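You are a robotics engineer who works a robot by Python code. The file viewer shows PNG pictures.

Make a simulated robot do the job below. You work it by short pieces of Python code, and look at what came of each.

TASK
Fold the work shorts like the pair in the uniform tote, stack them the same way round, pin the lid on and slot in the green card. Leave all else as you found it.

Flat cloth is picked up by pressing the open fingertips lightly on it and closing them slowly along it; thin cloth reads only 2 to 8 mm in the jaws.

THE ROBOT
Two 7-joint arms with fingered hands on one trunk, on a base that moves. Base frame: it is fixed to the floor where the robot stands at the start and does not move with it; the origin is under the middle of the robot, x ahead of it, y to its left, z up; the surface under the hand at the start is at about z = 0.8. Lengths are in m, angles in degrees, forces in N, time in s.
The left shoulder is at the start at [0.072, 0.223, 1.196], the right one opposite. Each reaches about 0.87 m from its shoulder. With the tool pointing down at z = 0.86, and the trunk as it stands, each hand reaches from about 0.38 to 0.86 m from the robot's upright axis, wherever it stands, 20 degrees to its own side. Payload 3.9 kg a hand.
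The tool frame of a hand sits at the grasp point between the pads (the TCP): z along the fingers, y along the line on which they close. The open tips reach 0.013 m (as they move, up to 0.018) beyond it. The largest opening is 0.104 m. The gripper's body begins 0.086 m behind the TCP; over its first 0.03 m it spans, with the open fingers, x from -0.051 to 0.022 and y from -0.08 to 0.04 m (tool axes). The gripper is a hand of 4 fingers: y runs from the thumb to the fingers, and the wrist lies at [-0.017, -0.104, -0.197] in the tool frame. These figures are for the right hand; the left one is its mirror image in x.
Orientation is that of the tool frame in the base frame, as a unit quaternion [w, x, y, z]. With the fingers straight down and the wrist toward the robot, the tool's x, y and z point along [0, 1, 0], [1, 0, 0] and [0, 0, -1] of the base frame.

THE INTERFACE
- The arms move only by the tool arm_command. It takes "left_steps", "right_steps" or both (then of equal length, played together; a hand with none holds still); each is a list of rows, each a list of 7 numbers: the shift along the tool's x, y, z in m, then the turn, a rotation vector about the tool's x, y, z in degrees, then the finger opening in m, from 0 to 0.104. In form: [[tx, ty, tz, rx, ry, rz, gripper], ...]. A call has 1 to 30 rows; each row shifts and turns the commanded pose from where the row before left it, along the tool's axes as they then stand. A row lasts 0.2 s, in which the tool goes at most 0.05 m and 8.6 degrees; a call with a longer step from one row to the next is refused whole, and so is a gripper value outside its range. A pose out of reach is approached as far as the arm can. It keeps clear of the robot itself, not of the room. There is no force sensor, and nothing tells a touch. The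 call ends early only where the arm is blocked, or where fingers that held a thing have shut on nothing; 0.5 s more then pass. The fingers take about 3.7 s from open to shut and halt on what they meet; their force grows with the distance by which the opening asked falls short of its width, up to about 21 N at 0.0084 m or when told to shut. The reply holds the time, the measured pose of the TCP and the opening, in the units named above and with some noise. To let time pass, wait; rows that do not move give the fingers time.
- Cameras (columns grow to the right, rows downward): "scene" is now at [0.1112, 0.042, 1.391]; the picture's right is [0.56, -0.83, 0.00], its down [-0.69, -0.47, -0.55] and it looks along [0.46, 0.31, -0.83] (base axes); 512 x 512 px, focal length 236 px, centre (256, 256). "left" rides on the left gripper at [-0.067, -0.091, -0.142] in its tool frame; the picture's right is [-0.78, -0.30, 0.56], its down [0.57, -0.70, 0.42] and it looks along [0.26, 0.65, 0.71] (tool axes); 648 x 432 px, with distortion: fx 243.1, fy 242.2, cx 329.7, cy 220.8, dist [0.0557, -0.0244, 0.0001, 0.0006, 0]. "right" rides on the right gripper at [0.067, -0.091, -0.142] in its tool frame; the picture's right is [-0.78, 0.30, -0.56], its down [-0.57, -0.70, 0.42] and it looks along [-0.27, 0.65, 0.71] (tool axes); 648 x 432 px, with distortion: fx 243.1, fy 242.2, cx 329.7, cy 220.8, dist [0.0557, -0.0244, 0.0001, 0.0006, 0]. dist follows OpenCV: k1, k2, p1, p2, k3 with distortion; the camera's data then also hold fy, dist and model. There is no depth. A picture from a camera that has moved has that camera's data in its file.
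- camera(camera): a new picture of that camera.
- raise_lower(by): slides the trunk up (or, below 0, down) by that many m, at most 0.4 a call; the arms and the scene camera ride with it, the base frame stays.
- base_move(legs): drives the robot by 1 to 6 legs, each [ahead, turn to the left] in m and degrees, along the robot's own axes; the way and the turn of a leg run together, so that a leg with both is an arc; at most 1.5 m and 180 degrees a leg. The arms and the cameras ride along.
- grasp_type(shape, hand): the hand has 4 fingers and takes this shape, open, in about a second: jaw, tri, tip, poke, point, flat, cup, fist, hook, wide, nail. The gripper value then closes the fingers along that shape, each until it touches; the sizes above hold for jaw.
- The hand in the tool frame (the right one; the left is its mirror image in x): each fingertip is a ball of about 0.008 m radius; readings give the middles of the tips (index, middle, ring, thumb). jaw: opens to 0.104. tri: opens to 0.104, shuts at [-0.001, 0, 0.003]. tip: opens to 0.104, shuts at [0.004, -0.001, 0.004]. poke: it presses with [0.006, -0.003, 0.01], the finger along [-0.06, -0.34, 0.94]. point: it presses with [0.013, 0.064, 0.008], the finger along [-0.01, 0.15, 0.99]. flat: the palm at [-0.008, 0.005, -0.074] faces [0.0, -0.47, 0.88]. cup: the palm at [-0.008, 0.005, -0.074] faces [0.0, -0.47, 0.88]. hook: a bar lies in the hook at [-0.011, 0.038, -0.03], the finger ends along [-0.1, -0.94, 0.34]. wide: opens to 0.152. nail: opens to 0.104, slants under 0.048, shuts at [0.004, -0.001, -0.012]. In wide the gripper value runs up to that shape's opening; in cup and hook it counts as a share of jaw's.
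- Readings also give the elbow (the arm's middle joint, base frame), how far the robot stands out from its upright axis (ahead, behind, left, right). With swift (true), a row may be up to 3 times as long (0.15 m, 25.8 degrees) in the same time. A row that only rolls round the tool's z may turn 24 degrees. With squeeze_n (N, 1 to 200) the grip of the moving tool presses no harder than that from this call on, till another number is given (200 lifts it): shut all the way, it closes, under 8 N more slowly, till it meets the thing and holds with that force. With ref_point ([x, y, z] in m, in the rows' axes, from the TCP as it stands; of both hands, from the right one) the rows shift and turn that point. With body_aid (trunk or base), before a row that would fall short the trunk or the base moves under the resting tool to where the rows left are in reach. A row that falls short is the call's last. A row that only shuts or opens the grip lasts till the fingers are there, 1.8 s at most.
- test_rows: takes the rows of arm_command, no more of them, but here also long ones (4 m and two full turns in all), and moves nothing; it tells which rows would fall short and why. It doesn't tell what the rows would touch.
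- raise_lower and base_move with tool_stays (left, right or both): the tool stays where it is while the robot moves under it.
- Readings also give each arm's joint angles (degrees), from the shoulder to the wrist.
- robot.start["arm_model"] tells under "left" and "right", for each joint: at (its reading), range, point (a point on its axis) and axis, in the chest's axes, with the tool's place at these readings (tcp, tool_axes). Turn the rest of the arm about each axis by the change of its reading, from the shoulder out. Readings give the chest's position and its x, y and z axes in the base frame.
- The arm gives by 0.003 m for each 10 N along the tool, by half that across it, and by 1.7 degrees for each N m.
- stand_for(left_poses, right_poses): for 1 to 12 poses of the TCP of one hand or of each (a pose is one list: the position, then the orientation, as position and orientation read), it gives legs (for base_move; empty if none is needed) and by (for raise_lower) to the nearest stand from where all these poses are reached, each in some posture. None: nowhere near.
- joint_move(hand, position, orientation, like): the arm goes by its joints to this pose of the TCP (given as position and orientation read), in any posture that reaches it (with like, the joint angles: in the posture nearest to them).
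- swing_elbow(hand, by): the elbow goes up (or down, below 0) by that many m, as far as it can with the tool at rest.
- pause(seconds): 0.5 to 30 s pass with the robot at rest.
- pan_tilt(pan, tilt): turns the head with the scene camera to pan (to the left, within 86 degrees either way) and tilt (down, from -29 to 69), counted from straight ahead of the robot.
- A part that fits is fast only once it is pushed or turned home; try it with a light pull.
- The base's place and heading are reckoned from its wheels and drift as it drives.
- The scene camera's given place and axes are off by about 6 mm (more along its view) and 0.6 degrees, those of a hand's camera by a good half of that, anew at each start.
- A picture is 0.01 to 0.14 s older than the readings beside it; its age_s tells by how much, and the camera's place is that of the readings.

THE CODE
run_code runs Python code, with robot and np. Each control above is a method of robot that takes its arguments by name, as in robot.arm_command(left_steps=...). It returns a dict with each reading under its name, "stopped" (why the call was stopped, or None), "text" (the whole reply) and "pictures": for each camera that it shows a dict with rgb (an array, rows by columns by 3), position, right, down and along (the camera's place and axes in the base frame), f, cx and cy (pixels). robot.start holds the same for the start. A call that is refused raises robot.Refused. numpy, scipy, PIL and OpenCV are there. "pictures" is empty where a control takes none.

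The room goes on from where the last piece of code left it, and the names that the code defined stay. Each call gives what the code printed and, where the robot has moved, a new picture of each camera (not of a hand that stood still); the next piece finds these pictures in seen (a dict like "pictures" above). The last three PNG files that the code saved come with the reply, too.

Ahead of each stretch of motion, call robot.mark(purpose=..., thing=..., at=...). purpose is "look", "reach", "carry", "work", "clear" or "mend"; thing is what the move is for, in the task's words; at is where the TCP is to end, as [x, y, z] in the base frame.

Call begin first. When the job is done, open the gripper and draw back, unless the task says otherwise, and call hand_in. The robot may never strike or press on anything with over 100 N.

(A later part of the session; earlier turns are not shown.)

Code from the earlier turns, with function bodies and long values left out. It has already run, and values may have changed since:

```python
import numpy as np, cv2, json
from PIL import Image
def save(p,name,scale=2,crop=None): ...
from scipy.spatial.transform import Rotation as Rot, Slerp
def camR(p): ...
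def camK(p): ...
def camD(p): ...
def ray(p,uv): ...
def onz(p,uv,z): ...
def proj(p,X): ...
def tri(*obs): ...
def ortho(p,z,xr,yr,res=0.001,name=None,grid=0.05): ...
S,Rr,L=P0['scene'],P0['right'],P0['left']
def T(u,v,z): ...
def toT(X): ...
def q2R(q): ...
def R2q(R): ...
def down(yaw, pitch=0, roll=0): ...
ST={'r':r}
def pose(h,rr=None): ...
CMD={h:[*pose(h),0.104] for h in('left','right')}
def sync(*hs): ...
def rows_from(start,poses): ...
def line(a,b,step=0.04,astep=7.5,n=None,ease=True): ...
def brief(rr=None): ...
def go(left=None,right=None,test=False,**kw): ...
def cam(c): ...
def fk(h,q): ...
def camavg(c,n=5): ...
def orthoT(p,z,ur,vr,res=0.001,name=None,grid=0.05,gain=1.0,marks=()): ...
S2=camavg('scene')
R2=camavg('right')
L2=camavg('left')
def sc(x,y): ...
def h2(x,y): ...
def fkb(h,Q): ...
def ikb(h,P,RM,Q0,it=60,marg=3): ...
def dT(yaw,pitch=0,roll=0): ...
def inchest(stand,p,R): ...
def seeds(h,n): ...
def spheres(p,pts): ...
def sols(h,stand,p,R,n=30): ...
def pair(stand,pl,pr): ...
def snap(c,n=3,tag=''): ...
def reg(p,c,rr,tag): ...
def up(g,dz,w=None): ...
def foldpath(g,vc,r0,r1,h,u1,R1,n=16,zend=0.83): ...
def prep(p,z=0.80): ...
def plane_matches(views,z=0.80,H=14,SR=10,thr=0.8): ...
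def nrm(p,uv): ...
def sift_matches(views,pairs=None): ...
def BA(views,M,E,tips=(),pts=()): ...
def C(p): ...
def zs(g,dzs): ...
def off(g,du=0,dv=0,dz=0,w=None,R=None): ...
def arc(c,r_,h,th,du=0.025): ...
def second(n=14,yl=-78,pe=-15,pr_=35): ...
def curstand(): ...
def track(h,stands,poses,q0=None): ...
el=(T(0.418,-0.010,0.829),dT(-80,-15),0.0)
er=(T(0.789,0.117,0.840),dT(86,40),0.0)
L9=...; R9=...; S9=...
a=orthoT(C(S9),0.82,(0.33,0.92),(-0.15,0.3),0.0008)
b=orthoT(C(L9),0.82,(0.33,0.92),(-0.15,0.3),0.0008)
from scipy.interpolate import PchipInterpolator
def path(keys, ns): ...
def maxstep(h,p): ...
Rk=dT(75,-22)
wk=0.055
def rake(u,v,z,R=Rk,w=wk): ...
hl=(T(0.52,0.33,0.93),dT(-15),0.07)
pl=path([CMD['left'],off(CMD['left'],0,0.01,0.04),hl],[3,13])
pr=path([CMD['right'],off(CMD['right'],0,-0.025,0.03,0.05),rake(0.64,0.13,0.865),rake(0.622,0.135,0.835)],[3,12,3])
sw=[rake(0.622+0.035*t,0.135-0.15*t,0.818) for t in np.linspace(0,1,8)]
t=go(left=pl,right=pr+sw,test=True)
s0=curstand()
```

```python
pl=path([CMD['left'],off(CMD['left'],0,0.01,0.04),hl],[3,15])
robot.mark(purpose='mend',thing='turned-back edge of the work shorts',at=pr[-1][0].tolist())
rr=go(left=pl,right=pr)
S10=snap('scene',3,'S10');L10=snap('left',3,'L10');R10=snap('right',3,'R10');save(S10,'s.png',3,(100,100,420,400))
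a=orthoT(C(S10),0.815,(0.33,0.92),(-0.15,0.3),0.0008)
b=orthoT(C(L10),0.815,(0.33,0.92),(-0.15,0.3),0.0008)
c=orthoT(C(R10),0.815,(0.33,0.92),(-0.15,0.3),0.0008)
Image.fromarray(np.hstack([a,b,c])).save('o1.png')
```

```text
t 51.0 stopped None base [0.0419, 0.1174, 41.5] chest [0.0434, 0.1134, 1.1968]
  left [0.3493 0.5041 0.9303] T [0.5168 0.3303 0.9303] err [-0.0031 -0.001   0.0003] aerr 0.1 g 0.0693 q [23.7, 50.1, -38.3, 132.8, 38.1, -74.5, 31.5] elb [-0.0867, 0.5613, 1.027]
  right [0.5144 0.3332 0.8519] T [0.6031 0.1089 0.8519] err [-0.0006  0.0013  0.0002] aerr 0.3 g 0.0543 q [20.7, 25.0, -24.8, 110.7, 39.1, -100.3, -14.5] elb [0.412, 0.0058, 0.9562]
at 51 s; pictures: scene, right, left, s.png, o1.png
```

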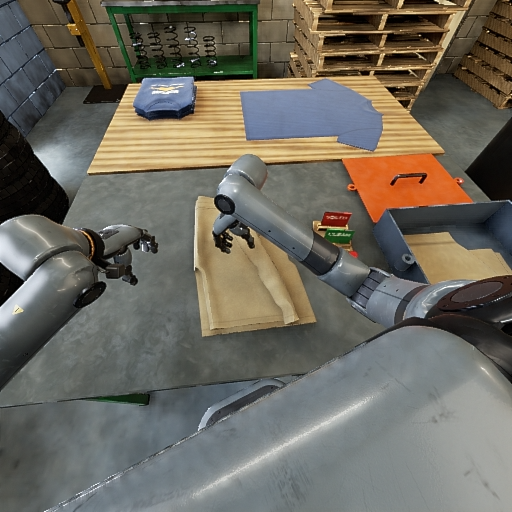

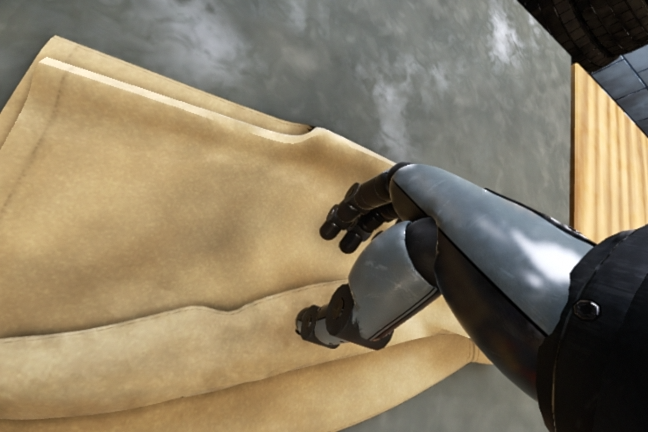

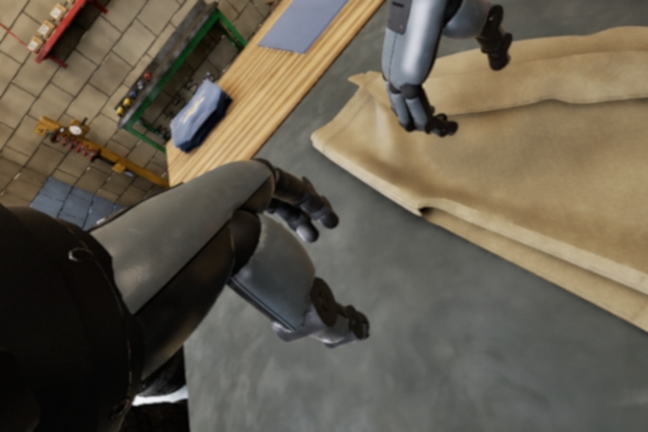

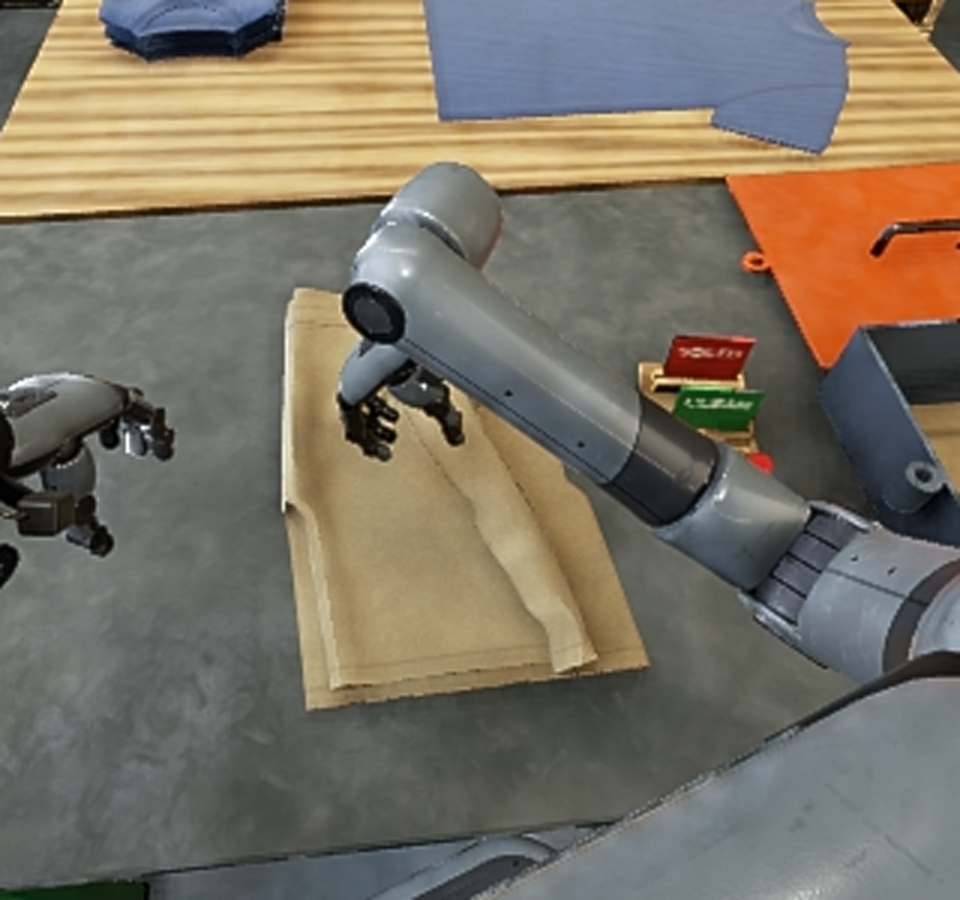

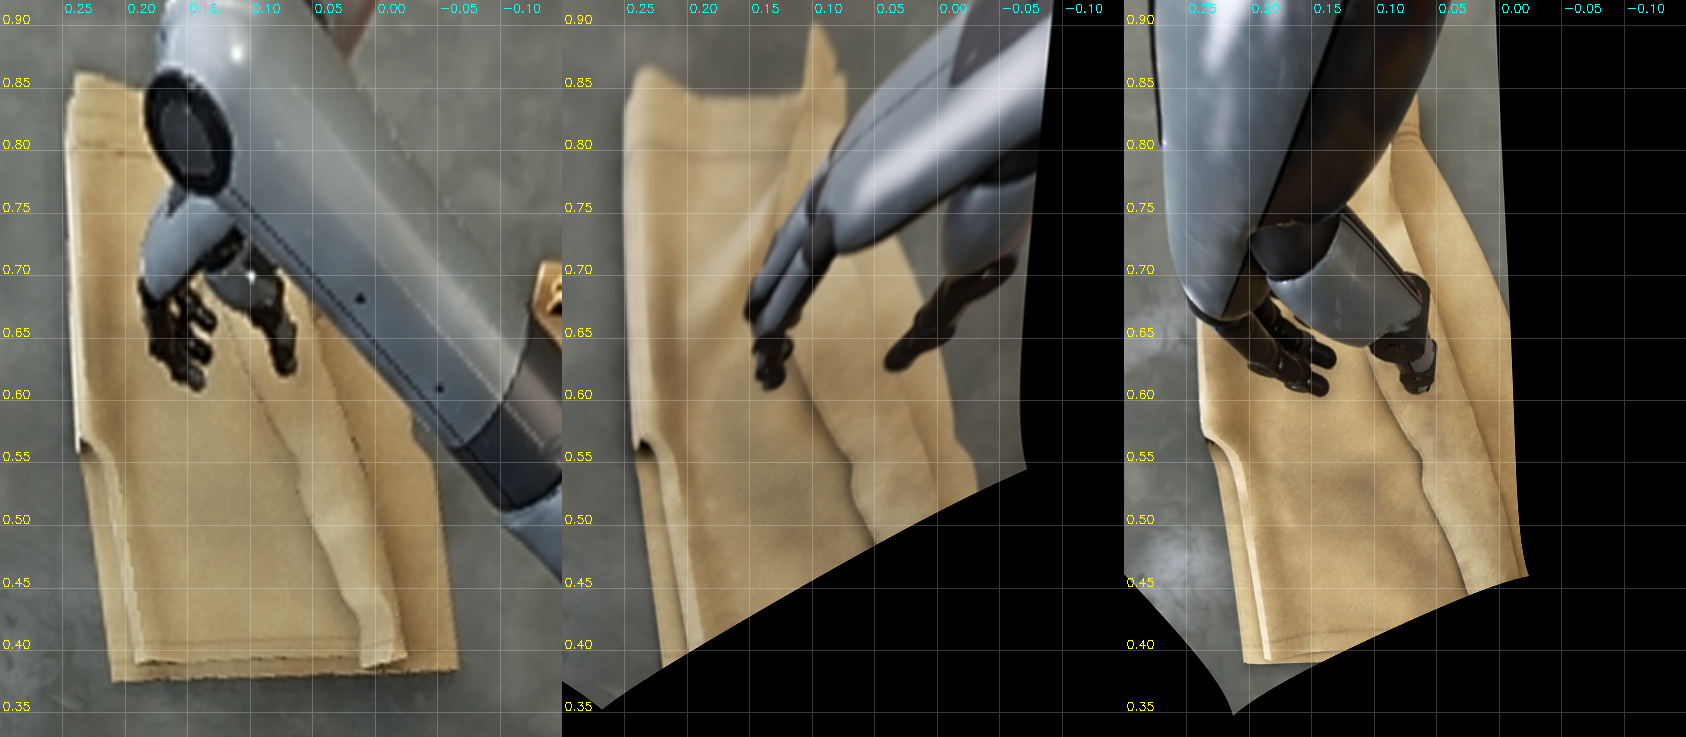

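```python
pr=[rake(0.622,0.133,0.826),rake(0.623,0.128,0.819)]+[rake(0.624+0.02*t,0.120-0.085*t,0.8155+0.003*t) for t in np.linspace(0,1,9)]
robot.mark(purpose='mend',thing='turned-back edge of the work shorts',at=rake(0.66,-0.03,0.825)[0].tolist())
rr=go(right=pr)
S10=snap('scene',3,'S10');L10=snap('left',3,'L10');R10=snap('right',3,'R10');save(S10,'s.png',3,(100,100,420,400))
def three(z=0.815,ur=(0.33,0.92),vr=(-0.15,0.3),res=0.0008,views=None,marks=()):
    Image.fromarray(np.hstack([orthoT(C(p),z,ur,vr,res,marks=marks) for p in views])).save('o1.png')
three(views=[S10,L10,R10])
```

```text
t 53.7 stopped None base [0.0419, 0.1174, 41.5] chest [0.0431, 0.1137, 1.1966]
  left [0.3502 0.5031 0.9302] T [0.5172 0.329  0.9302] err [-0.0022 -0.002   0.0002] aerr 0.3 g 0.0693 q [23.8, 50.0, -38.5, 132.8, 38.0, -74.6, 31.5] elb [-0.0868, 0.5655, 1.0278]
  right [0.5734 0.2493 0.8366] T [0.6252 0.0087 0.8366] err [-0.0005  0.0012  0.0014] aerr 0.3 g 0.0543 q [12.3, 32.7, -14.4, 112.0, 44.7, -97.8, -25.4] elb [0.4108, -0.0584, 0.9605]
at 54 s; pictures: scene, right, s.png, o1.png
```

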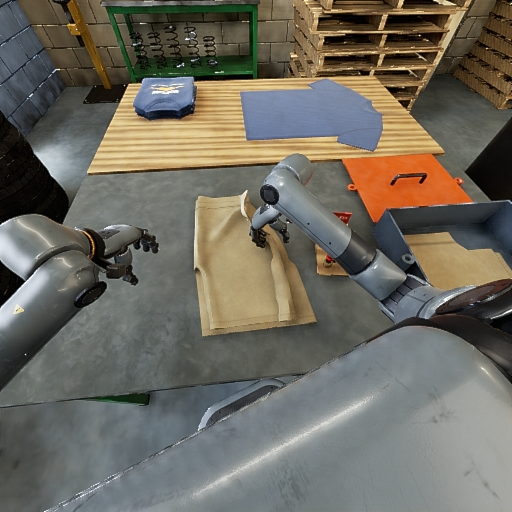

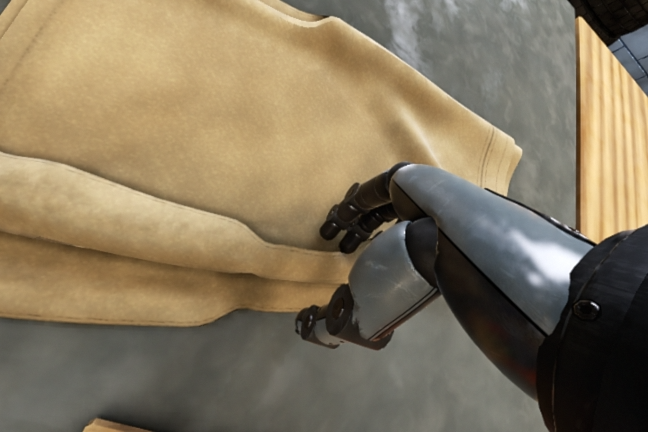

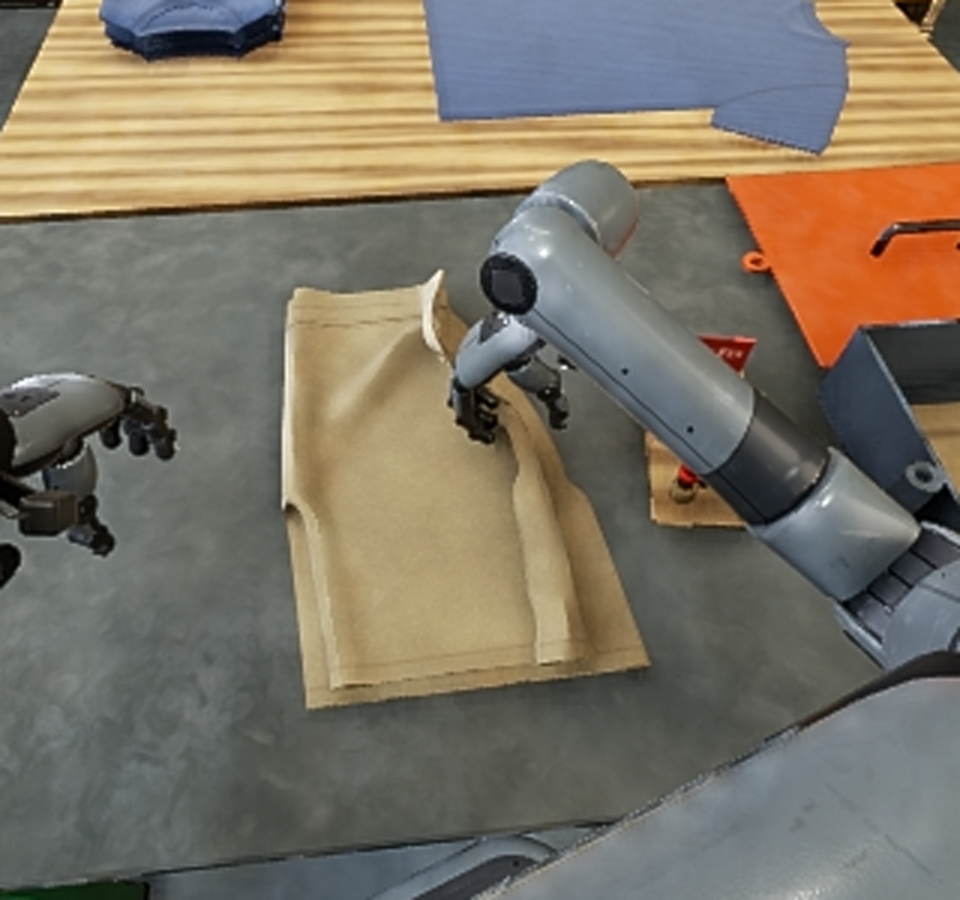

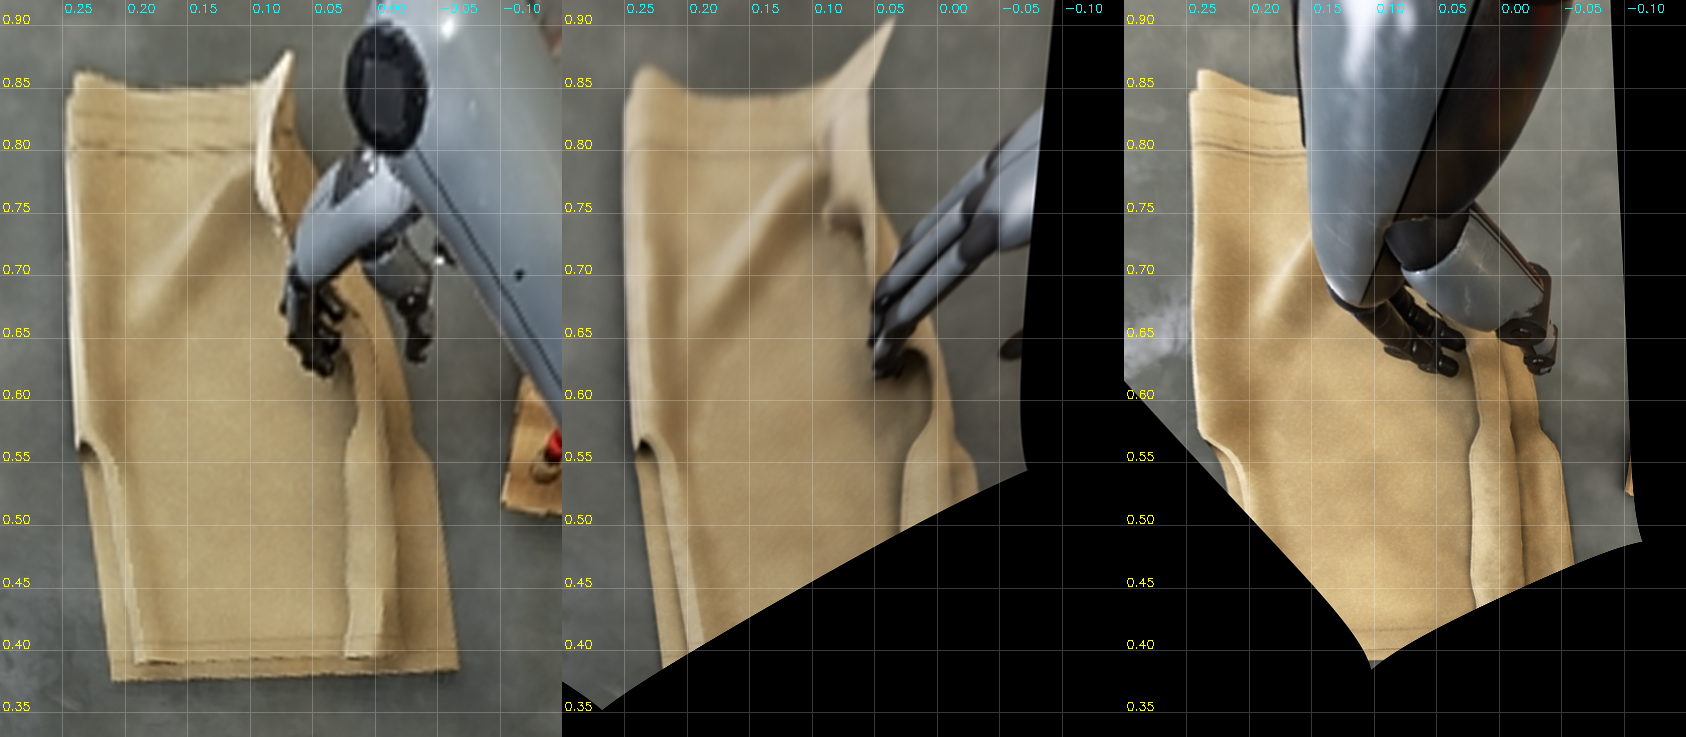

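```python
BOX={'tote':([0.315,-0.70,0.8],[0.64,-0.285,0.922]),'holder':([0.51,-0.26,0.8],[0.72,-0.13,0.88])}
def clear(tr):
    out={}
    for k,(lo,hi) in BOX.items():
        out[k]=round(min((np.linalg.norm(np.maximum(np.maximum(np.array(lo)-o[3][:12],o[3][:12]-np.array(hi)),0),axis=1)-o[4][:12]).min() for o in tr),3)
    return out
pr=path([CMD['right'],rake(0.635,0.003,0.822),rake(0.55,-0.025,0.821,dT(72,-18)),rake(0.46,-0.045,0.82,dT(70,-14)),rake(0.43,-0.075,0.825,dT(68,-12))],[4,6,6,4])
t=go(right=pr,test=True)
tr=track('right',[s0]*len(pr),pr);print(clear(tr))
for o in tr[::3]: print(o[0].round(),round(o[1],3),o[2].round(3))
```

```text
right hand would fall short: row 16, 17, 18, 19, 20 (row 16: the arm would meet the robot's body; short by 0.013 m and 1.0 degrees; another posture of the arm reaches the last pose; with body_aid the robot looks for a place from which the rows are in reach)
right fingertips at the last pose, as now bent (base frame): [[0.404, 0.098, 0.826], [0.425, 0.098, 0.826], [0.447, 0.099, 0.83], [0.415, 0.028, 0.841]]
{'tote': np.float64(-0.001), 'holder': np.float64(0.08)}
[ 11.  33. -13. 113.  45. -98. -26.] 0.0 [ 0.353 -0.215  0.962]
[  8.  35. -11. 115.  46. -98. -28.] 0.0 [ 0.339 -0.229  0.963]
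[ -0.  35.  -8. 123.  46. -98. -27.] 0.0 [ 0.301 -0.247  0.958]
[-12.  34.  -5. 134.  45. -95. -26.] 0.0 [ 0.242 -0.264  0.957]
[-24.  33.  -3. 142.  42. -92. -27.] 0.0 [ 0.182 -0.274  0.965]
[ -21.  -22.    7.  143.    5. -113.  -71.] 0.004 [ 0.13  -0.019  0.932]
[ -18.  -22.   17.  143.   -7. -114.  -90.] 0.115 [ 0.143 -0.021  0.928]
at 54 s; pictures: scene
```

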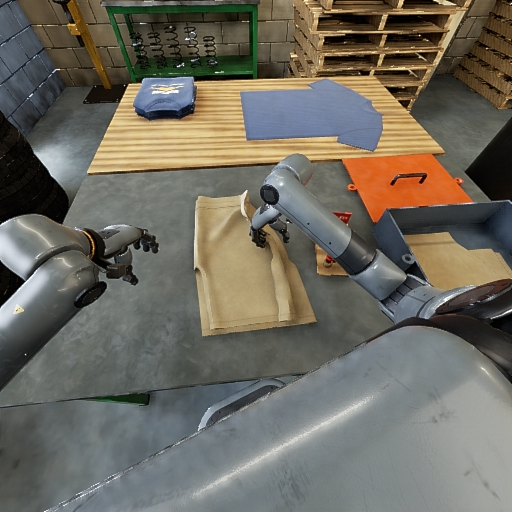

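```python
ST['r']=robot.raise_lower(by=0.16,tool_stays='both');brief();sync();s0=curstand()
pr=path([CMD['right'],rake(0.635,0.003,0.822),rake(0.55,-0.025,0.821,dT(72,-18)),rake(0.47,-0.045,0.82,dT(70,-14)),rake(0.44,-0.075,0.825,dT(68,-12))],[4,6,6,4])
t=go(right=pr,test=True)
tr=track('right',[s0]*len(pr),pr);print(clear(tr))
for o in tr[::3]: print(o[0].round(),round(o[1],3),o[2].round(3))
```

```text
t 56.8 stopped None base [0.0419, 0.1174, 41.5] chest [0.0435, 0.1137, 1.3555]
  left [0.3501 0.5036 0.9284] T [0.5173 0.3295 0.9284] err [-0.0023 -0.0015 -0.0016] aerr 0.3 g 0.0693 q [14.2, 43.5, -49.5, 115.2, 21.8, -54.7, 28.0] elb [-0.1057, 0.5171, 1.1427]
  right [0.5737 0.2494 0.8355] T [0.6255 0.0087 0.8355] err [-0.0002  0.0013  0.0003] aerr 0.2 g 0.0543 q [9.3, 27.6, -23.1, 90.5, 37.6, -75.6, -34.1] elb [0.3846, -0.0441, 1.101]
every row is in reach
right fingertips at the last pose, as now bent (base frame): [[0.414, 0.1, 0.825], [0.435, 0.1, 0.825], [0.457, 0.101, 0.829], [0.424, 0.031, 0.84]]
{'tote': np.float64(0.127), 'holder': np.float64(0.126)}
[  8.  29. -22.  91.  38. -76. -35.] 0.0 [ 0.331 -0.197  1.103]
[  5.  31. -20.  95.  39. -76. -36.] 0.0 [ 0.318 -0.213  1.105]
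[ -3.  32. -19. 102.  38. -75. -35.] 0.0 [ 0.28  -0.234  1.104]
[-14.  33. -17. 112.  37. -71. -34.] 0.0 [ 0.226 -0.255  1.109]
[-23.  33. -16. 118.  35. -67. -35.] 0.0 [ 0.18  -0.268  1.12 ]
[-32.  33. -15. 123.  35. -63. -36.] 0.0 [ 0.14  -0.277  1.137]
[-39.  34. -12. 126.  37. -59. -39.] 0.0 [ 0.111 -0.287  1.157]
at 57 s; pictures: scene
```

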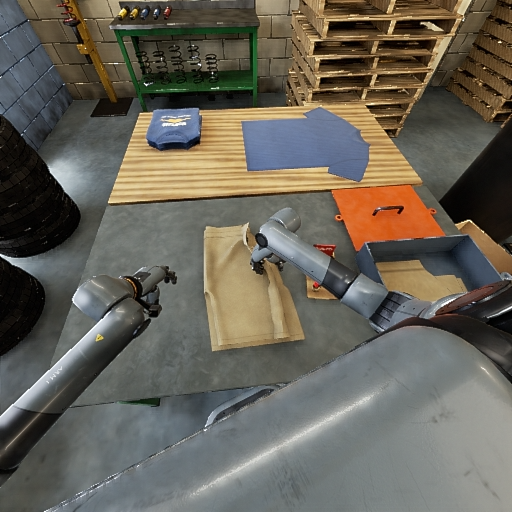

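```python
pr=path([CMD['right'],rake(0.635,-0.005,0.823),rake(0.56,-0.028,0.822,dT(72,-18))],[5,6])
rr=go(right=pr)
def look3(n=2):
    global Sx,Lx,Rx
    Sx=snap('scene',n,'x');Lx=snap('left',n,'x');Rx=snap('right',n,'x')
look3();three(views=[Sx,Lx,Rx])
```

```text
t 59.4 stopped None base [0.0419, 0.1174, 41.5] chest [0.0431, 0.1135, 1.3555]
  left [0.3511 0.5035 0.9299] T [0.5182 0.329  0.9299] err [ 0.001  -0.0001  0.0015] aerr 0.2 g 0.0693 q [14.2, 43.6, -49.5, 115.2, 21.8, -54.7, 28.1] elb [-0.1035, 0.5202, 1.142]
  right [0.5194 0.1571 0.8356] T [ 0.5398 -0.0555  0.8356] err [ 0.0003  0.0002 -0.0009] aerr 0.4 g 0.0543 q [-12.8, 33.1, -16.6, 110.5, 37.5, -71.1, -34.2] elb [0.314, -0.1462, 1.1109]
at 59 s; pictures: scene, right, o1.png
```

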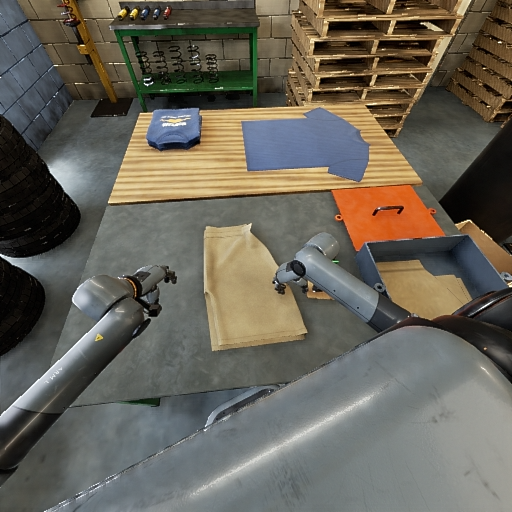

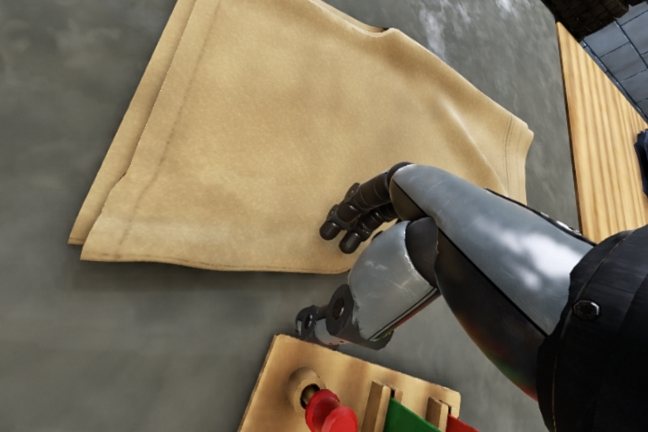

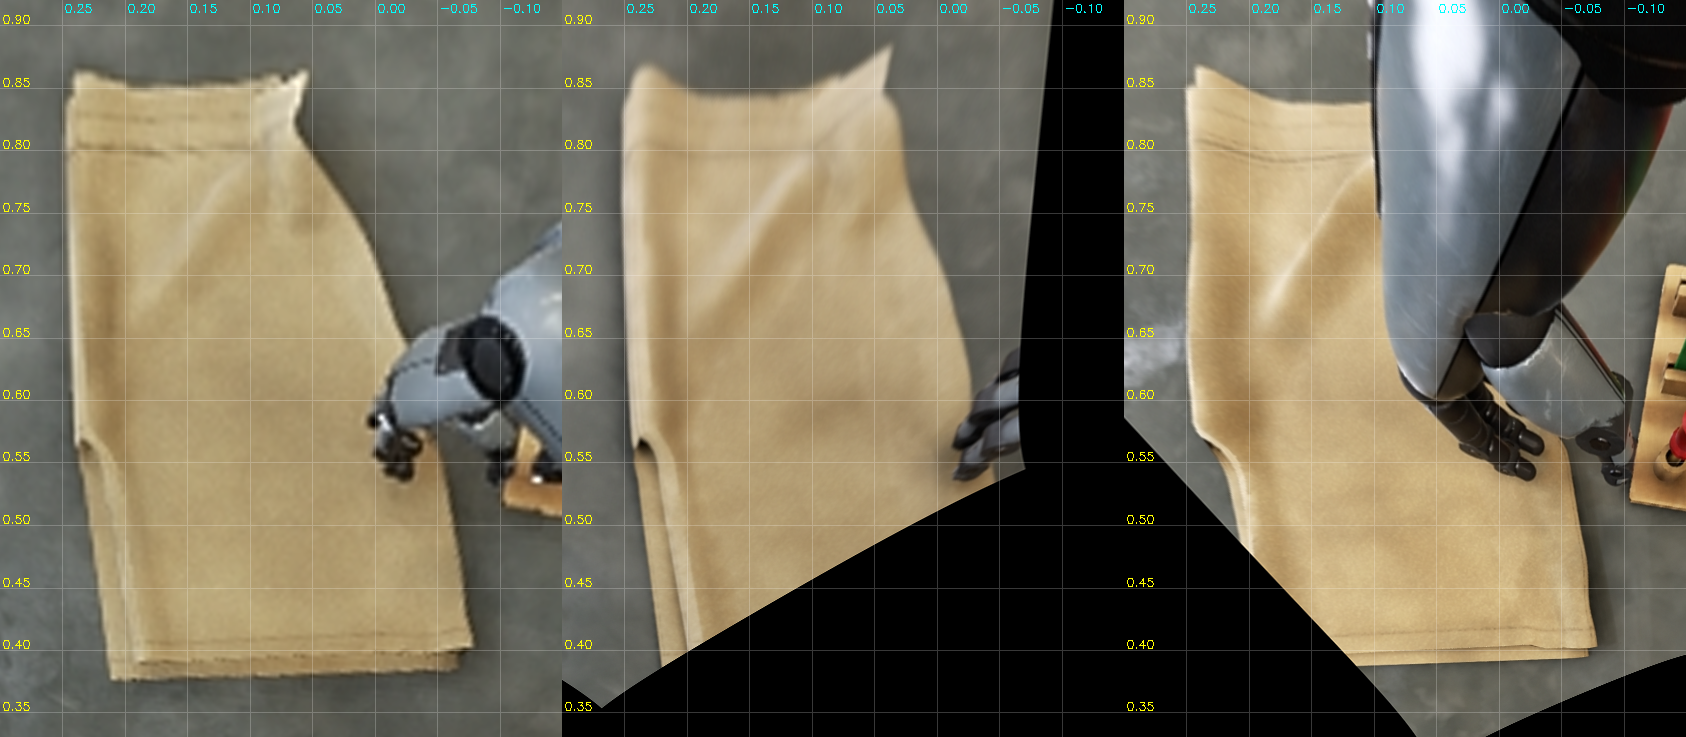

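```python
cS2,cR2,cRr,cS=C(S2),C(R2),C(Rr),C(S)
for n,o in [('far right rim',[(cS2,sc(660,198)),(cR2,h2(586,248))]),('near right rim',[(cS2,sc(1050,449)),(cR2,h2(573,660))]),('far left rim',[(cS2,sc(224,402)),(cRr,h2(612,258))]),('lugL',[(cS2,sc(357,571)),(cRr,h2(587,424))]),('lugR',[(cS2,sc(853,299)),(cR2,h2(605,412))]),('waist corner',[(cS2,sc(527,396)),(cR2,h2(379,269))]),('hem1',[(cS2,sc(692,399)),(cR2,h2(487,377))]),('hem2',[(cS2,sc(724,402)),(cR2,h2(503,397))]),('fold corner',[(cRr,h2(847,672)),(cR2,h2(419,613))]),('handleL',[(cS2,sc(261,284)),(cR2,h2(339,64)),(cRr,h2(680,247))]),('handleR',[(cS2,sc(373,236)),(cR2,h2(459,129)),(cRr,h2(743,281))]),('earR',[(cS2,sc(511,178)),(cR2,h2(584,200))]),('earL',[(C(L2),h2(866,134)),(cRr,h2(570,187))]),('pin1',[(C(L2),h2(1120,284)),(cRr,h2(299,290))]),('pin2',[(C(L2),h2(1196,211)),(cRr,h2(402,337))]),('cardL',[(C(L2),h2(991,245)),(cRr,h2(339,193))]),('cardR',[(C(L2),h2(1086,155)),(cRr,h2(464,258))])]:
    X,e=tri(*o); print(n,toT(X),e)
for n,uv in(('waistL',(50,141)),('waistR',(379,269)),('waistmid',(200,203)),('foldR',(419,613)),('foldL',(5,582))): print(n,toT(onz(cR2,h2(*uv),0.825)))
print('nearleft rim',toT(onz(cS2,sc(590,760),0.918)))
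tasks={'layL0':('left',T(0.625,-0.415,1.2),dT(-8)),'layR0':('right',T(0.625,-0.595,1.2),dT(8)),'layL1':('left',T(0.385,-0.415,0.85),dT(-8,-8)),'layR1':('right',T(0.385,-0.595,0.85),dT(8,-8)),'lidR':('right',T(0.865,-0.52,0.845),dT(0,0)),'lidR20':('right',T(0.865,-0.52,0.845),dT(0,20)),'lidL20':('left',T(0.865,-0.52,0.845),dT(0,20)),'lidR1':('right',T(0.477,-0.5,0.965),dT(0,0)),'lidR1_20':('right',T(0.477,-0.5,0.965),dT(0,20)),'cardR':('right',T(0.62,-0.19,0.87),dT(-8)),'slotR':('right',T(0.315,-0.6,0.95),dT(0)),'slotL':('left',T(0.315,-0.6,0.95),dT(0))}
for st in[(0.03,-0.48,0),(0.06,-0.48,0),(0.09,-0.48,0),(0.06,-0.52,10),(0.06,-0.42,0)]:
    for z in(1.12,1.24,1.355,1.45):
        print(st,z,{k:len(sols(h,(*st,z),p,R,n=16)[0]) for k,(h,p,R) in tasks.items()})
```

```text
far right rim [ 0.6624 -0.691   0.9013] [0.0003, 0.0003]
near right rim [ 0.3273 -0.7015  0.8952] [0.0, 0.0]
far left rim [ 0.6522 -0.314   0.9068] [0.0004, 0.0004]
lugL [ 0.4806 -0.2938  0.9172] [0.0006, 0.0006]
lugR [ 0.4978 -0.715   0.899 ] [0.0001, 0.0001]
waist corner [ 0.632  -0.5475  0.8116] [0.0001, 0.0001]
hem1 [ 0.5592 -0.6455  0.81  ] [0.0013, 0.0013]
hem2 [ 0.5422 -0.661   0.8113] [0.0018, 0.0018]
fold corner [ 0.3618 -0.6304  0.8117] [0.0006, 0.0006]
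handleL [ 0.8651 -0.4631  0.8126] [0.0003, 0.001, 0.0012]
handleR [ 0.8661 -0.5739  0.8134] [0.001, 0.0005, 0.0014]
earR [ 0.8658 -0.7231  0.8123] [0.0001, 0.0001]
earL [ 0.8619 -0.3073  0.8135] [0.0001, 0.0001]
pin1 [ 0.5477 -0.134   0.8664] [0.0001, 0.0001]
pin2 [ 0.5385 -0.189   0.8673] [0.0005, 0.0005]
cardL [ 0.62   -0.1354  0.882 ] [0.0011, 0.0011]
cardR [ 0.6061 -0.2103  0.8847] [0.0006, 0.0006]
waistL [ 0.6214 -0.3643  0.825 ]
waistR [ 0.6196 -0.5484  0.825 ]
waistmid [ 0.6168 -0.4411  0.825 ]
foldR [ 0.3599 -0.6284  0.825 ]
foldL [ 0.3602 -0.4558  0.825 ]
nearleft rim [ 0.3144 -0.3132  0.918 ]
(0.03, -0.48, 0) 1.12 {'layL0': 8, 'layR0': 7, 'layL1': 0, 'layR1': 0, 'lidR': 0, 'lidR20': 16, 'lidL20': 3, 'lidR1': 7, 'lidR1_20': 6, 'cardR': 0, 'slotR': 0, 'slotL': 0}
(0.03, -0.48, 0) 1.24 {'layL0': 11, 'layR0': 11, 'layL1': 6, 'layR1': 6, 'lidR': 0, 'lidR20': 0, 'lidL20': 0, 'lidR1': 8, 'lidR1_20': 0, 'cardR': 0, 'slotR': 0, 'slotL': 0}
(0.03, -0.48, 0) 1.355 {'layL0': 16, 'layR0': 16, 'layL1': 8, 'layR1': 9, 'lidR': 0, 'lidR20': 0, 'lidL20': 0, 'lidR1': 7, 'lidR1_20': 3, 'cardR': 0, 'slotR': 0, 'slotL': 0}
(0.03, -0.48, 0) 1.45 {'layL0': 8, 'layR0': 11, 'layL1': 3, 'layR1': 8, 'lidR': 0, 'lidR20': 0, 'lidL20': 0, 'lidR1': 6, 'lidR1_20': 7, 'cardR': 0, 'slotR': 0, 'slotL': 0}
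(0.06, -0.48, 0) 1.12 {'layL0': 4, 'layR0': 7, 'layL1': 0, 'layR1': 0, 'lidR': 9, 'lidR20': 16, 'lidL20': 14, 'lidR1': 2, 'lidR1_20': 0, 'cardR': 15, 'slotR': 0, 'slotL': 0}
(0.06, -0.48, 0) 1.24 {'layL0': 4, 'layR0': 8, 'layL1': 6, 'layR1': 8, 'lidR': 0, 'lidR20': 16, 'lidL20': 0, 'lidR1': 3, 'lidR1_20': 7, 'cardR': 0, 'slotR': 0, 'slotL': 0}
(0.06, -0.48, 0) 1.355 {'layL0': 10, 'layR0': 16, 'layL1': 3, 'layR1': 6, 'lidR': 0, 'lidR20': 0, 'lidL20': 0, 'lidR1': 5, 'lidR1_20': 1, 'cardR': 0, 'slotR': 0, 'slotL': 0}
(0.06, -0.48, 0) 1.45 {'layL0': 10, 'layR0': 8, 'layL1': 4, 'layR1': 3, 'lidR': 0, 'lidR20': 0, 'lidL20': 0, 'lidR1': 5, 'lidR1_20': 2, 'cardR': 0, 'slotR': 0, 'slotL': 0}
(0.09, -0.48, 0) 1.12 {'layL0': 9, 'layR0': 11, 'layL1': 0, 'layR1': 0, 'lidR': 15, 'lidR20': 14, 'lidL20': 16, 'lidR1': 0, 'lidR1_20': 1, 'cardR': 13, 'slotR': 0, 'slotL': 0}
(0.09, -0.48, 0) 1.24 {'layL0': 9, 'layR0': 9, 'layL1': 3, 'layR1': 0, 'lidR': 9, 'lidR20': 16, 'lidL20': 16, 'lidR1': 3, 'lidR1_20': 3, 'cardR': 0, 'slotR': 0, 'slotL': 0}
(0.09, -0.48, 0) 1.355 {'layL0': 6, 'layR0': 8, 'layL1': 4, 'layR1': 5, 'lidR': 0, 'lidR20': 0, 'lidL20': 0, 'lidR1': 4, 'lidR1_20': 2, 'cardR': 0, 'slotR': 0, 'slotL': 0}
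(0.09, -0.48, 0) 1.45 {'layL0': 10, 'layR0': 9, 'layL1': 2, 'layR1': 4, 'lidR': 0, 'lidR20': 0, 'lidL20': 0, 'lidR1': 5, 'lidR1_20': 1, 'cardR': 0, 'slotR': 0, 'slotL': 0}
(0.06, -0.52, 10) 1.12 {'layL0': 9, 'layR0': 11, 'layL1': 0, 'layR1': 0, 'lidR': 16, 'lidR20': 16, 'lidL20': 5, 'lidR1': 1, 'lidR1_20': 0, 'cardR': 15, 'slotR': 0, 'slotL': 0}
(0.06, -0.52, 10) 1.24 {'layL0': 8, 'layR0': 9, 'layL1': 6, 'layR1': 3, 'lidR': 11, 'lidR20': 16, 'lidL20': 0, 'lidR1': 11, 'lidR1_20': 4, 'cardR': 0, 'slotR': 0, 'slotL': 0}
(0.06, -0.52, 10) 1.355 {'layL0': 15, 'layR0': 11, 'layL1': 6, 'layR1': 2, 'lidR': 0, 'lidR20': 0, 'lidL20': 0, 'lidR1': 5, 'lidR1_20': 4, 'cardR': 0, 'slotR': 0, 'slotL': 0}
(0.06, -0.52, 10) 1.45 {'layL0': 8, 'layR0': 10, 'layL1': 6, 'layR1': 6, 'lidR': 0, 'lidR20': 0, 'lidL20': 0, 'lidR1': 4, 'lidR1_20': 5, 'cardR': 0, 'slotR': 0, 'slotL': 0}
(0.06, -0.42, 0) 1.12 {'layL0': 6, 'layR0': 9, 'layL1': 0, 'layR1': 0, 'lidR': 16, 'lidR20': 16, 'lidL20': 4, 'lidR1': 2, 'lidR1_20': 0, 'cardR': 16, 'slotR': 0, 'slotL': 0}
(0.06, -0.42, 0) 1.24 {'layL0': 11, 'layR0': 10, 'layL1': 3, 'layR1': 8, 'lidR': 0, 'lidR20': 14, 'lidL20': 0, 'lidR1': 8, 'lidR1_20': 3, 'cardR': 14, 'slotR': 0, 'slotL': 0}
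(0.06, -0.42, 0) 1.355 {'layL0': 14, 'layR0': 16, 'layL1': 2, 'layR1': 8, 'lidR': 0, 'lidR20': 0, 'lidL20': 0, 'lidR1': 3, 'lidR1_20': 2, 'cardR': 0, 'slotR': 0, 'slotL': 0}
(0.06, -0.42, 0) 1.45 {'layL0': 5, 'layR0': 5, 'layL1': 2, 'layR1': 7, 'lidR': 0, 'lidR20': 0, 'lidL20': 0, 'lidR1': 4, 'lidR1_20': 5, 'cardR': 0, 'slotR': 0, 'slotL': 0}
at 59 s; pictures: none, as the robot has not moved
```

```python
gl=(T(0.586,0.186,0.8135),dT(-7),0.07); gr=(T(0.590,0.006,0.8135),dT(9),0.07)
pl=path([CMD['left'],up(gl,0.04)],[14]);pl=line(CMD['left'],up(gl,0.035),n=14)
pr=path([CMD['right'],(CMD['right'][0]+T(0.003,0.008,0.025),dT(64,-14),0.06),up(gr,0.035)],[3,11])
print(maxstep('left',pl),maxstep('right',pr))
t=go(left=pl+[gl,up(gl,0.2),up(gl,0.4)],right=pr+[gr,up(gr,0.2),up(gr,0.4)],test=True)
```

```text
(np.float64(0.016), np.float64(0.7)) (np.float64(0.011), np.float64(6.8))
right hand would fall short: row 17 (row 17: joint 4, 6 at its end (1 is at the shoulder); short by 0.031 m and 0.0 degrees; another posture of the arm reaches the last pose; with body_aid the robot looks for a place from which the rows are in reach)
left fingertips at the last pose, as now bent (base frame): [[0.513, 0.398, 1.211], [0.506, 0.419, 1.211], [0.501, 0.441, 1.215], [0.427, 0.386, 1.212]]
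right fingertips at the last pose, as now bent (base frame): [[0.566, 0.26, 1.21], [0.577, 0.242, 1.21], [0.589, 0.223, 1.214], [0.511, 0.214, 1.211]]
at 59 s; pictures: scene
```

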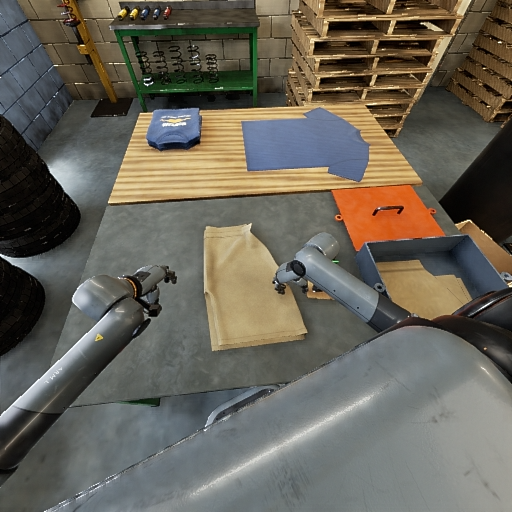

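```python
robot.mark(purpose='reach',thing='cross fold line of the work shorts',at=gr[0].tolist())
dz=[0.022,0.012,0.006,0.002,0]
rr=go(left=pl+zs(gl,dz),right=pr+zs(gr,dz))
print(rr['left_fingertips'],rr['right_fingertips'])
look3()
```

```text
t 63.7 stopped None base [0.0419, 0.1174, 41.5] chest [0.0422, 0.1129, 1.3544]
  left [0.4685 0.399  0.8174] T [0.5862 0.1873 0.8174] err [-0.0003  0.0013  0.0039] aerr 0.6 g 0.0691 q [20.8, 9.7, -59.9, 74.6, -3.7, -47.9, 46.1] elb [0.0283, 0.4201, 1.091]
  right [0.5422 0.2328 0.8164] T [0.59   0.0055 0.8164] err [ 0.0002 -0.0004  0.0029] aerr 0.3 g 0.0698 q [-16.9, 12.4, -19.4, 100.0, -14.5, -47.9, 35.7] elb [0.2287, -0.0891, 1.0755]
[[-0.0111, 0.0423, 0.0045], [0.0111, 0.041, 0.0045], [0.0334, 0.0432, 0.0001], [-0.0006, -0.0429, 0.0029]] [[0.0112, 0.0426, 0.0033], [-0.0112, 0.0407, 0.0033], [-0.0332, 0.0432, 0.0001], [0.0005, -0.044, 0.0031]]
at 64 s; pictures: scene, right, left
```

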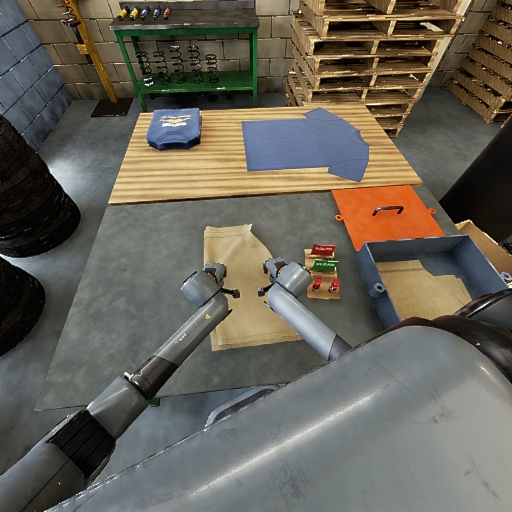

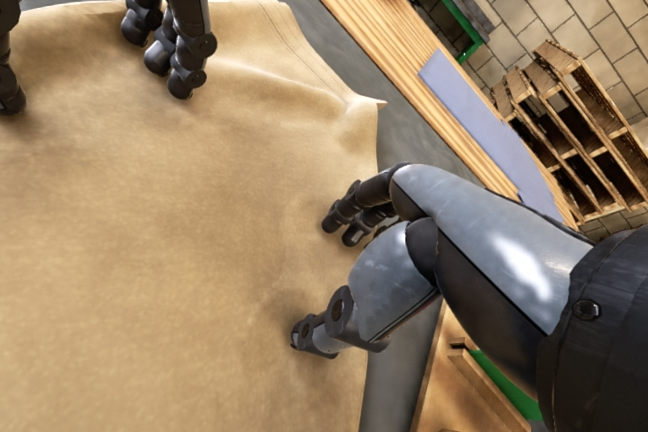

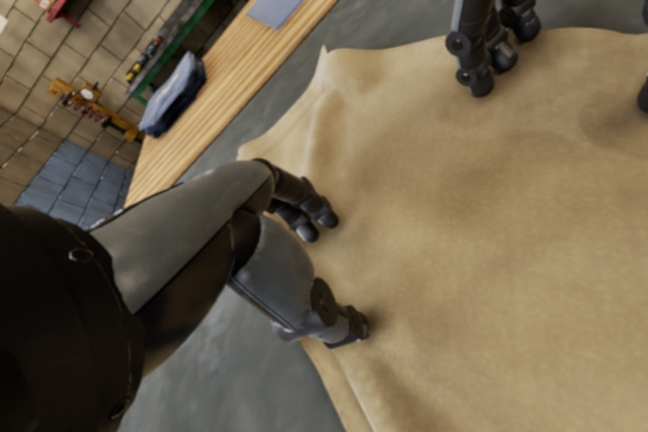

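```python
robot.mark(purpose='work',thing='pinch the cross fold of the work shorts',at=gr[0].tolist())
ws=list(np.arange(0.066,0.003,-0.004))+[0,0]
rr=go(left=[up(gl,0.0005,w) for w in ws],right=[up(gr,0.0,w) for w in ws])
print(rr['left_fingertips'],rr['right_fingertips'])
look3();three(views=[Sx,Lx,Rx])
```

```text
t 68.6 stopped None base [0.0419, 0.1174, 41.5] chest [0.042, 0.1127, 1.3543]
  left [0.4696 0.3973 0.8176] T [0.5865 0.1853 0.8176] err [ 0.0008 -0.0004  0.0036] aerr 0.4 g 0.0092 q [20.6, 9.8, -59.9, 74.9, -3.8, -47.8, 46.1] elb [0.028, 0.4199, 1.0883]
  right [0.5417 0.2342 0.817 ] T [0.5901 0.007  0.817 ] err [-0.0003  0.001   0.0035] aerr 0.5 g 0.0097 q [-16.8, 12.3, -19.4, 100.0, -14.4, -47.9, 35.7] elb [0.2287, -0.0891, 1.0755]
[[-0.0086, 0.0142, 0.0038], [0.0111, 0.0153, 0.004], [0.0307, 0.0102, 0.0013], [-0.0018, -0.002, 0.0006]] [[0.0073, 0.0124, 0.0028], [-0.0109, 0.0127, 0.0032], [-0.0296, 0.0095, 0.0012], [0.0011, -0.0053, -0.0001]]
at 69 s; pictures: scene, right, left, o1.png
```

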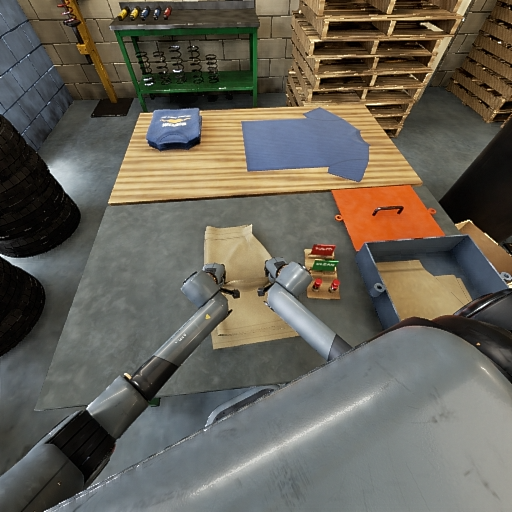

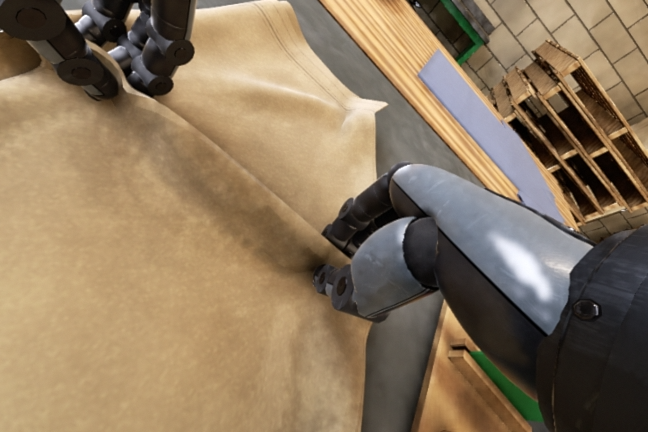

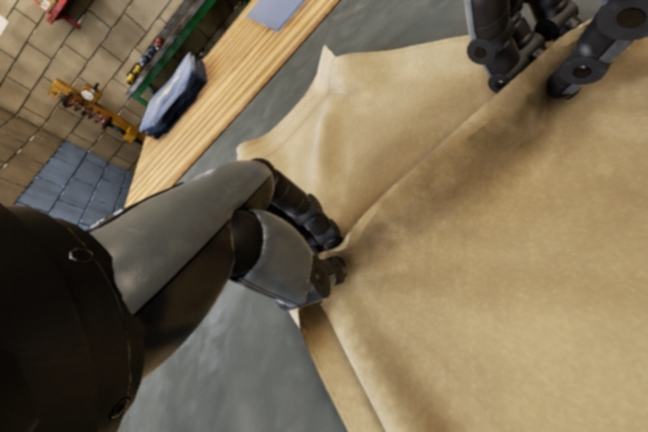

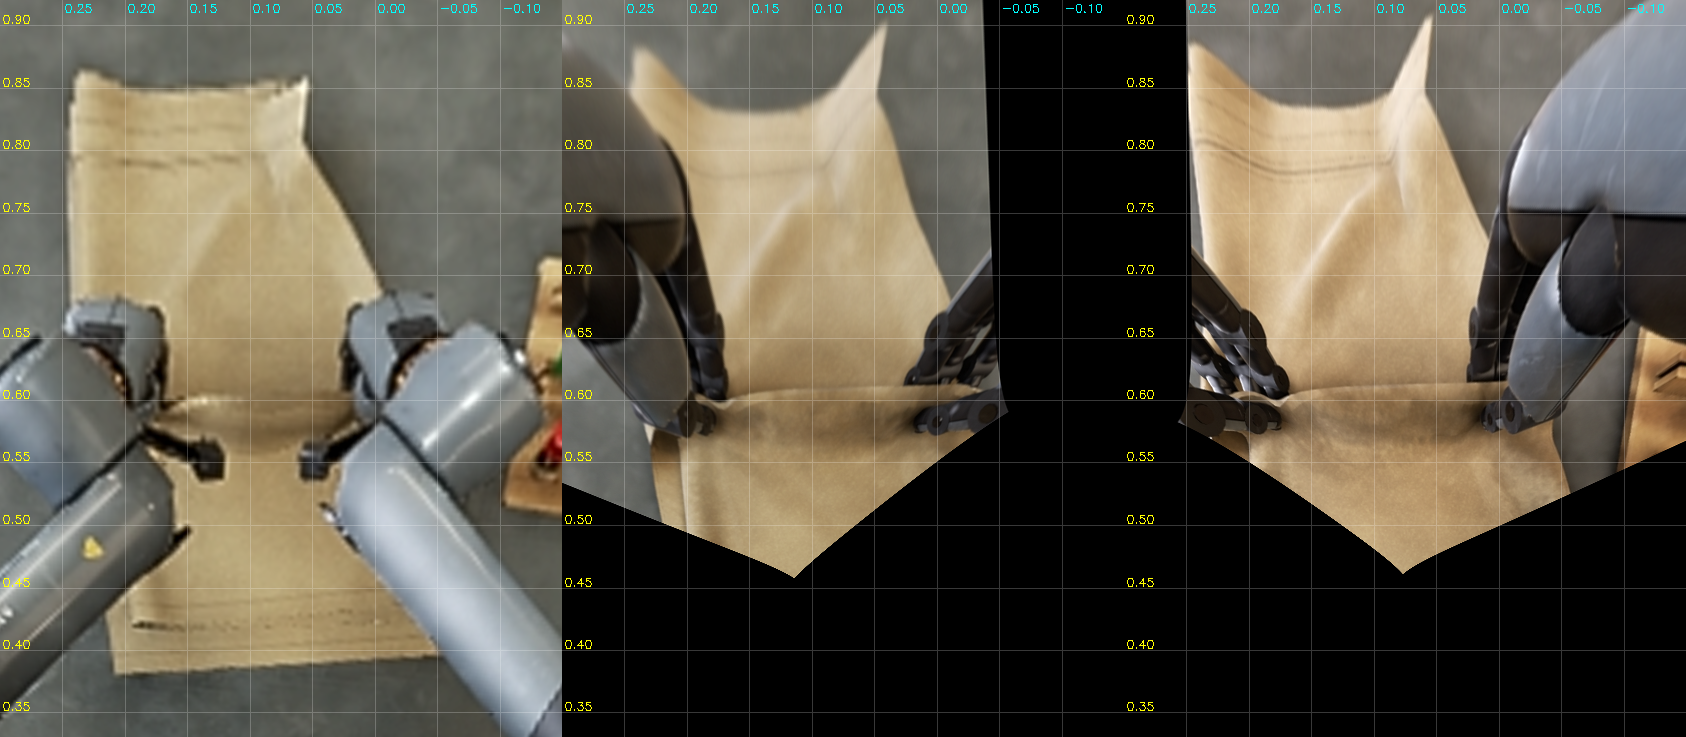

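```python
Sa,La,Ra=Sx,Lx,Rx
robot.mark(purpose='carry',thing='work shorts',at=T(0.385,-0.595,0.85).tolist())
dz=[0.006,0.014,0.024,0.034,0.042]
rr=go(left=[up(gl,d,0) for d in dz],right=[up(gr,d,0) for d in dz])
print(rr['left_fingertips'],rr['right_fingertips'])
look3(4);three(views=[Sa,Sx])
```

```text
t 70.1 stopped None base [0.0419, 0.1174, 41.5] chest [0.0444, 0.1131, 1.3562]
  left [0.469  0.3998 0.856 ] T [0.587  0.1878 0.856 ] err [0.0002 0.0021 0.0005] aerr 0.5 g 0.0073 q [21.2, 12.4, -59.3, 83.5, -1.1, -54.5, 44.6] elb [0.0185, 0.4311, 1.093]
  right [0.5417 0.2344 0.8535] T [0.5902 0.0072 0.8535] err [-0.0003  0.0012 -0.002 ] aerr 0.2 g 0.0079 q [-17.7, 13.4, -19.3, 107.6, -12.3, -54.5, 33.6] elb [0.2325, -0.0945, 1.0772]
[[-0.0086, 0.0142, 0.0038], [0.0117, 0.0134, 0.0033], [0.0301, 0.0083, 0.0013], [-0.0018, -0.002, 0.0006]] [[0.0076, 0.0123, 0.004], [-0.011, 0.012, 0.003], [-0.0306, 0.0069, 0.0012], [0.0011, -0.0053, -0.0001]]
at 70 s; pictures: scene, right, left, o1.png
```

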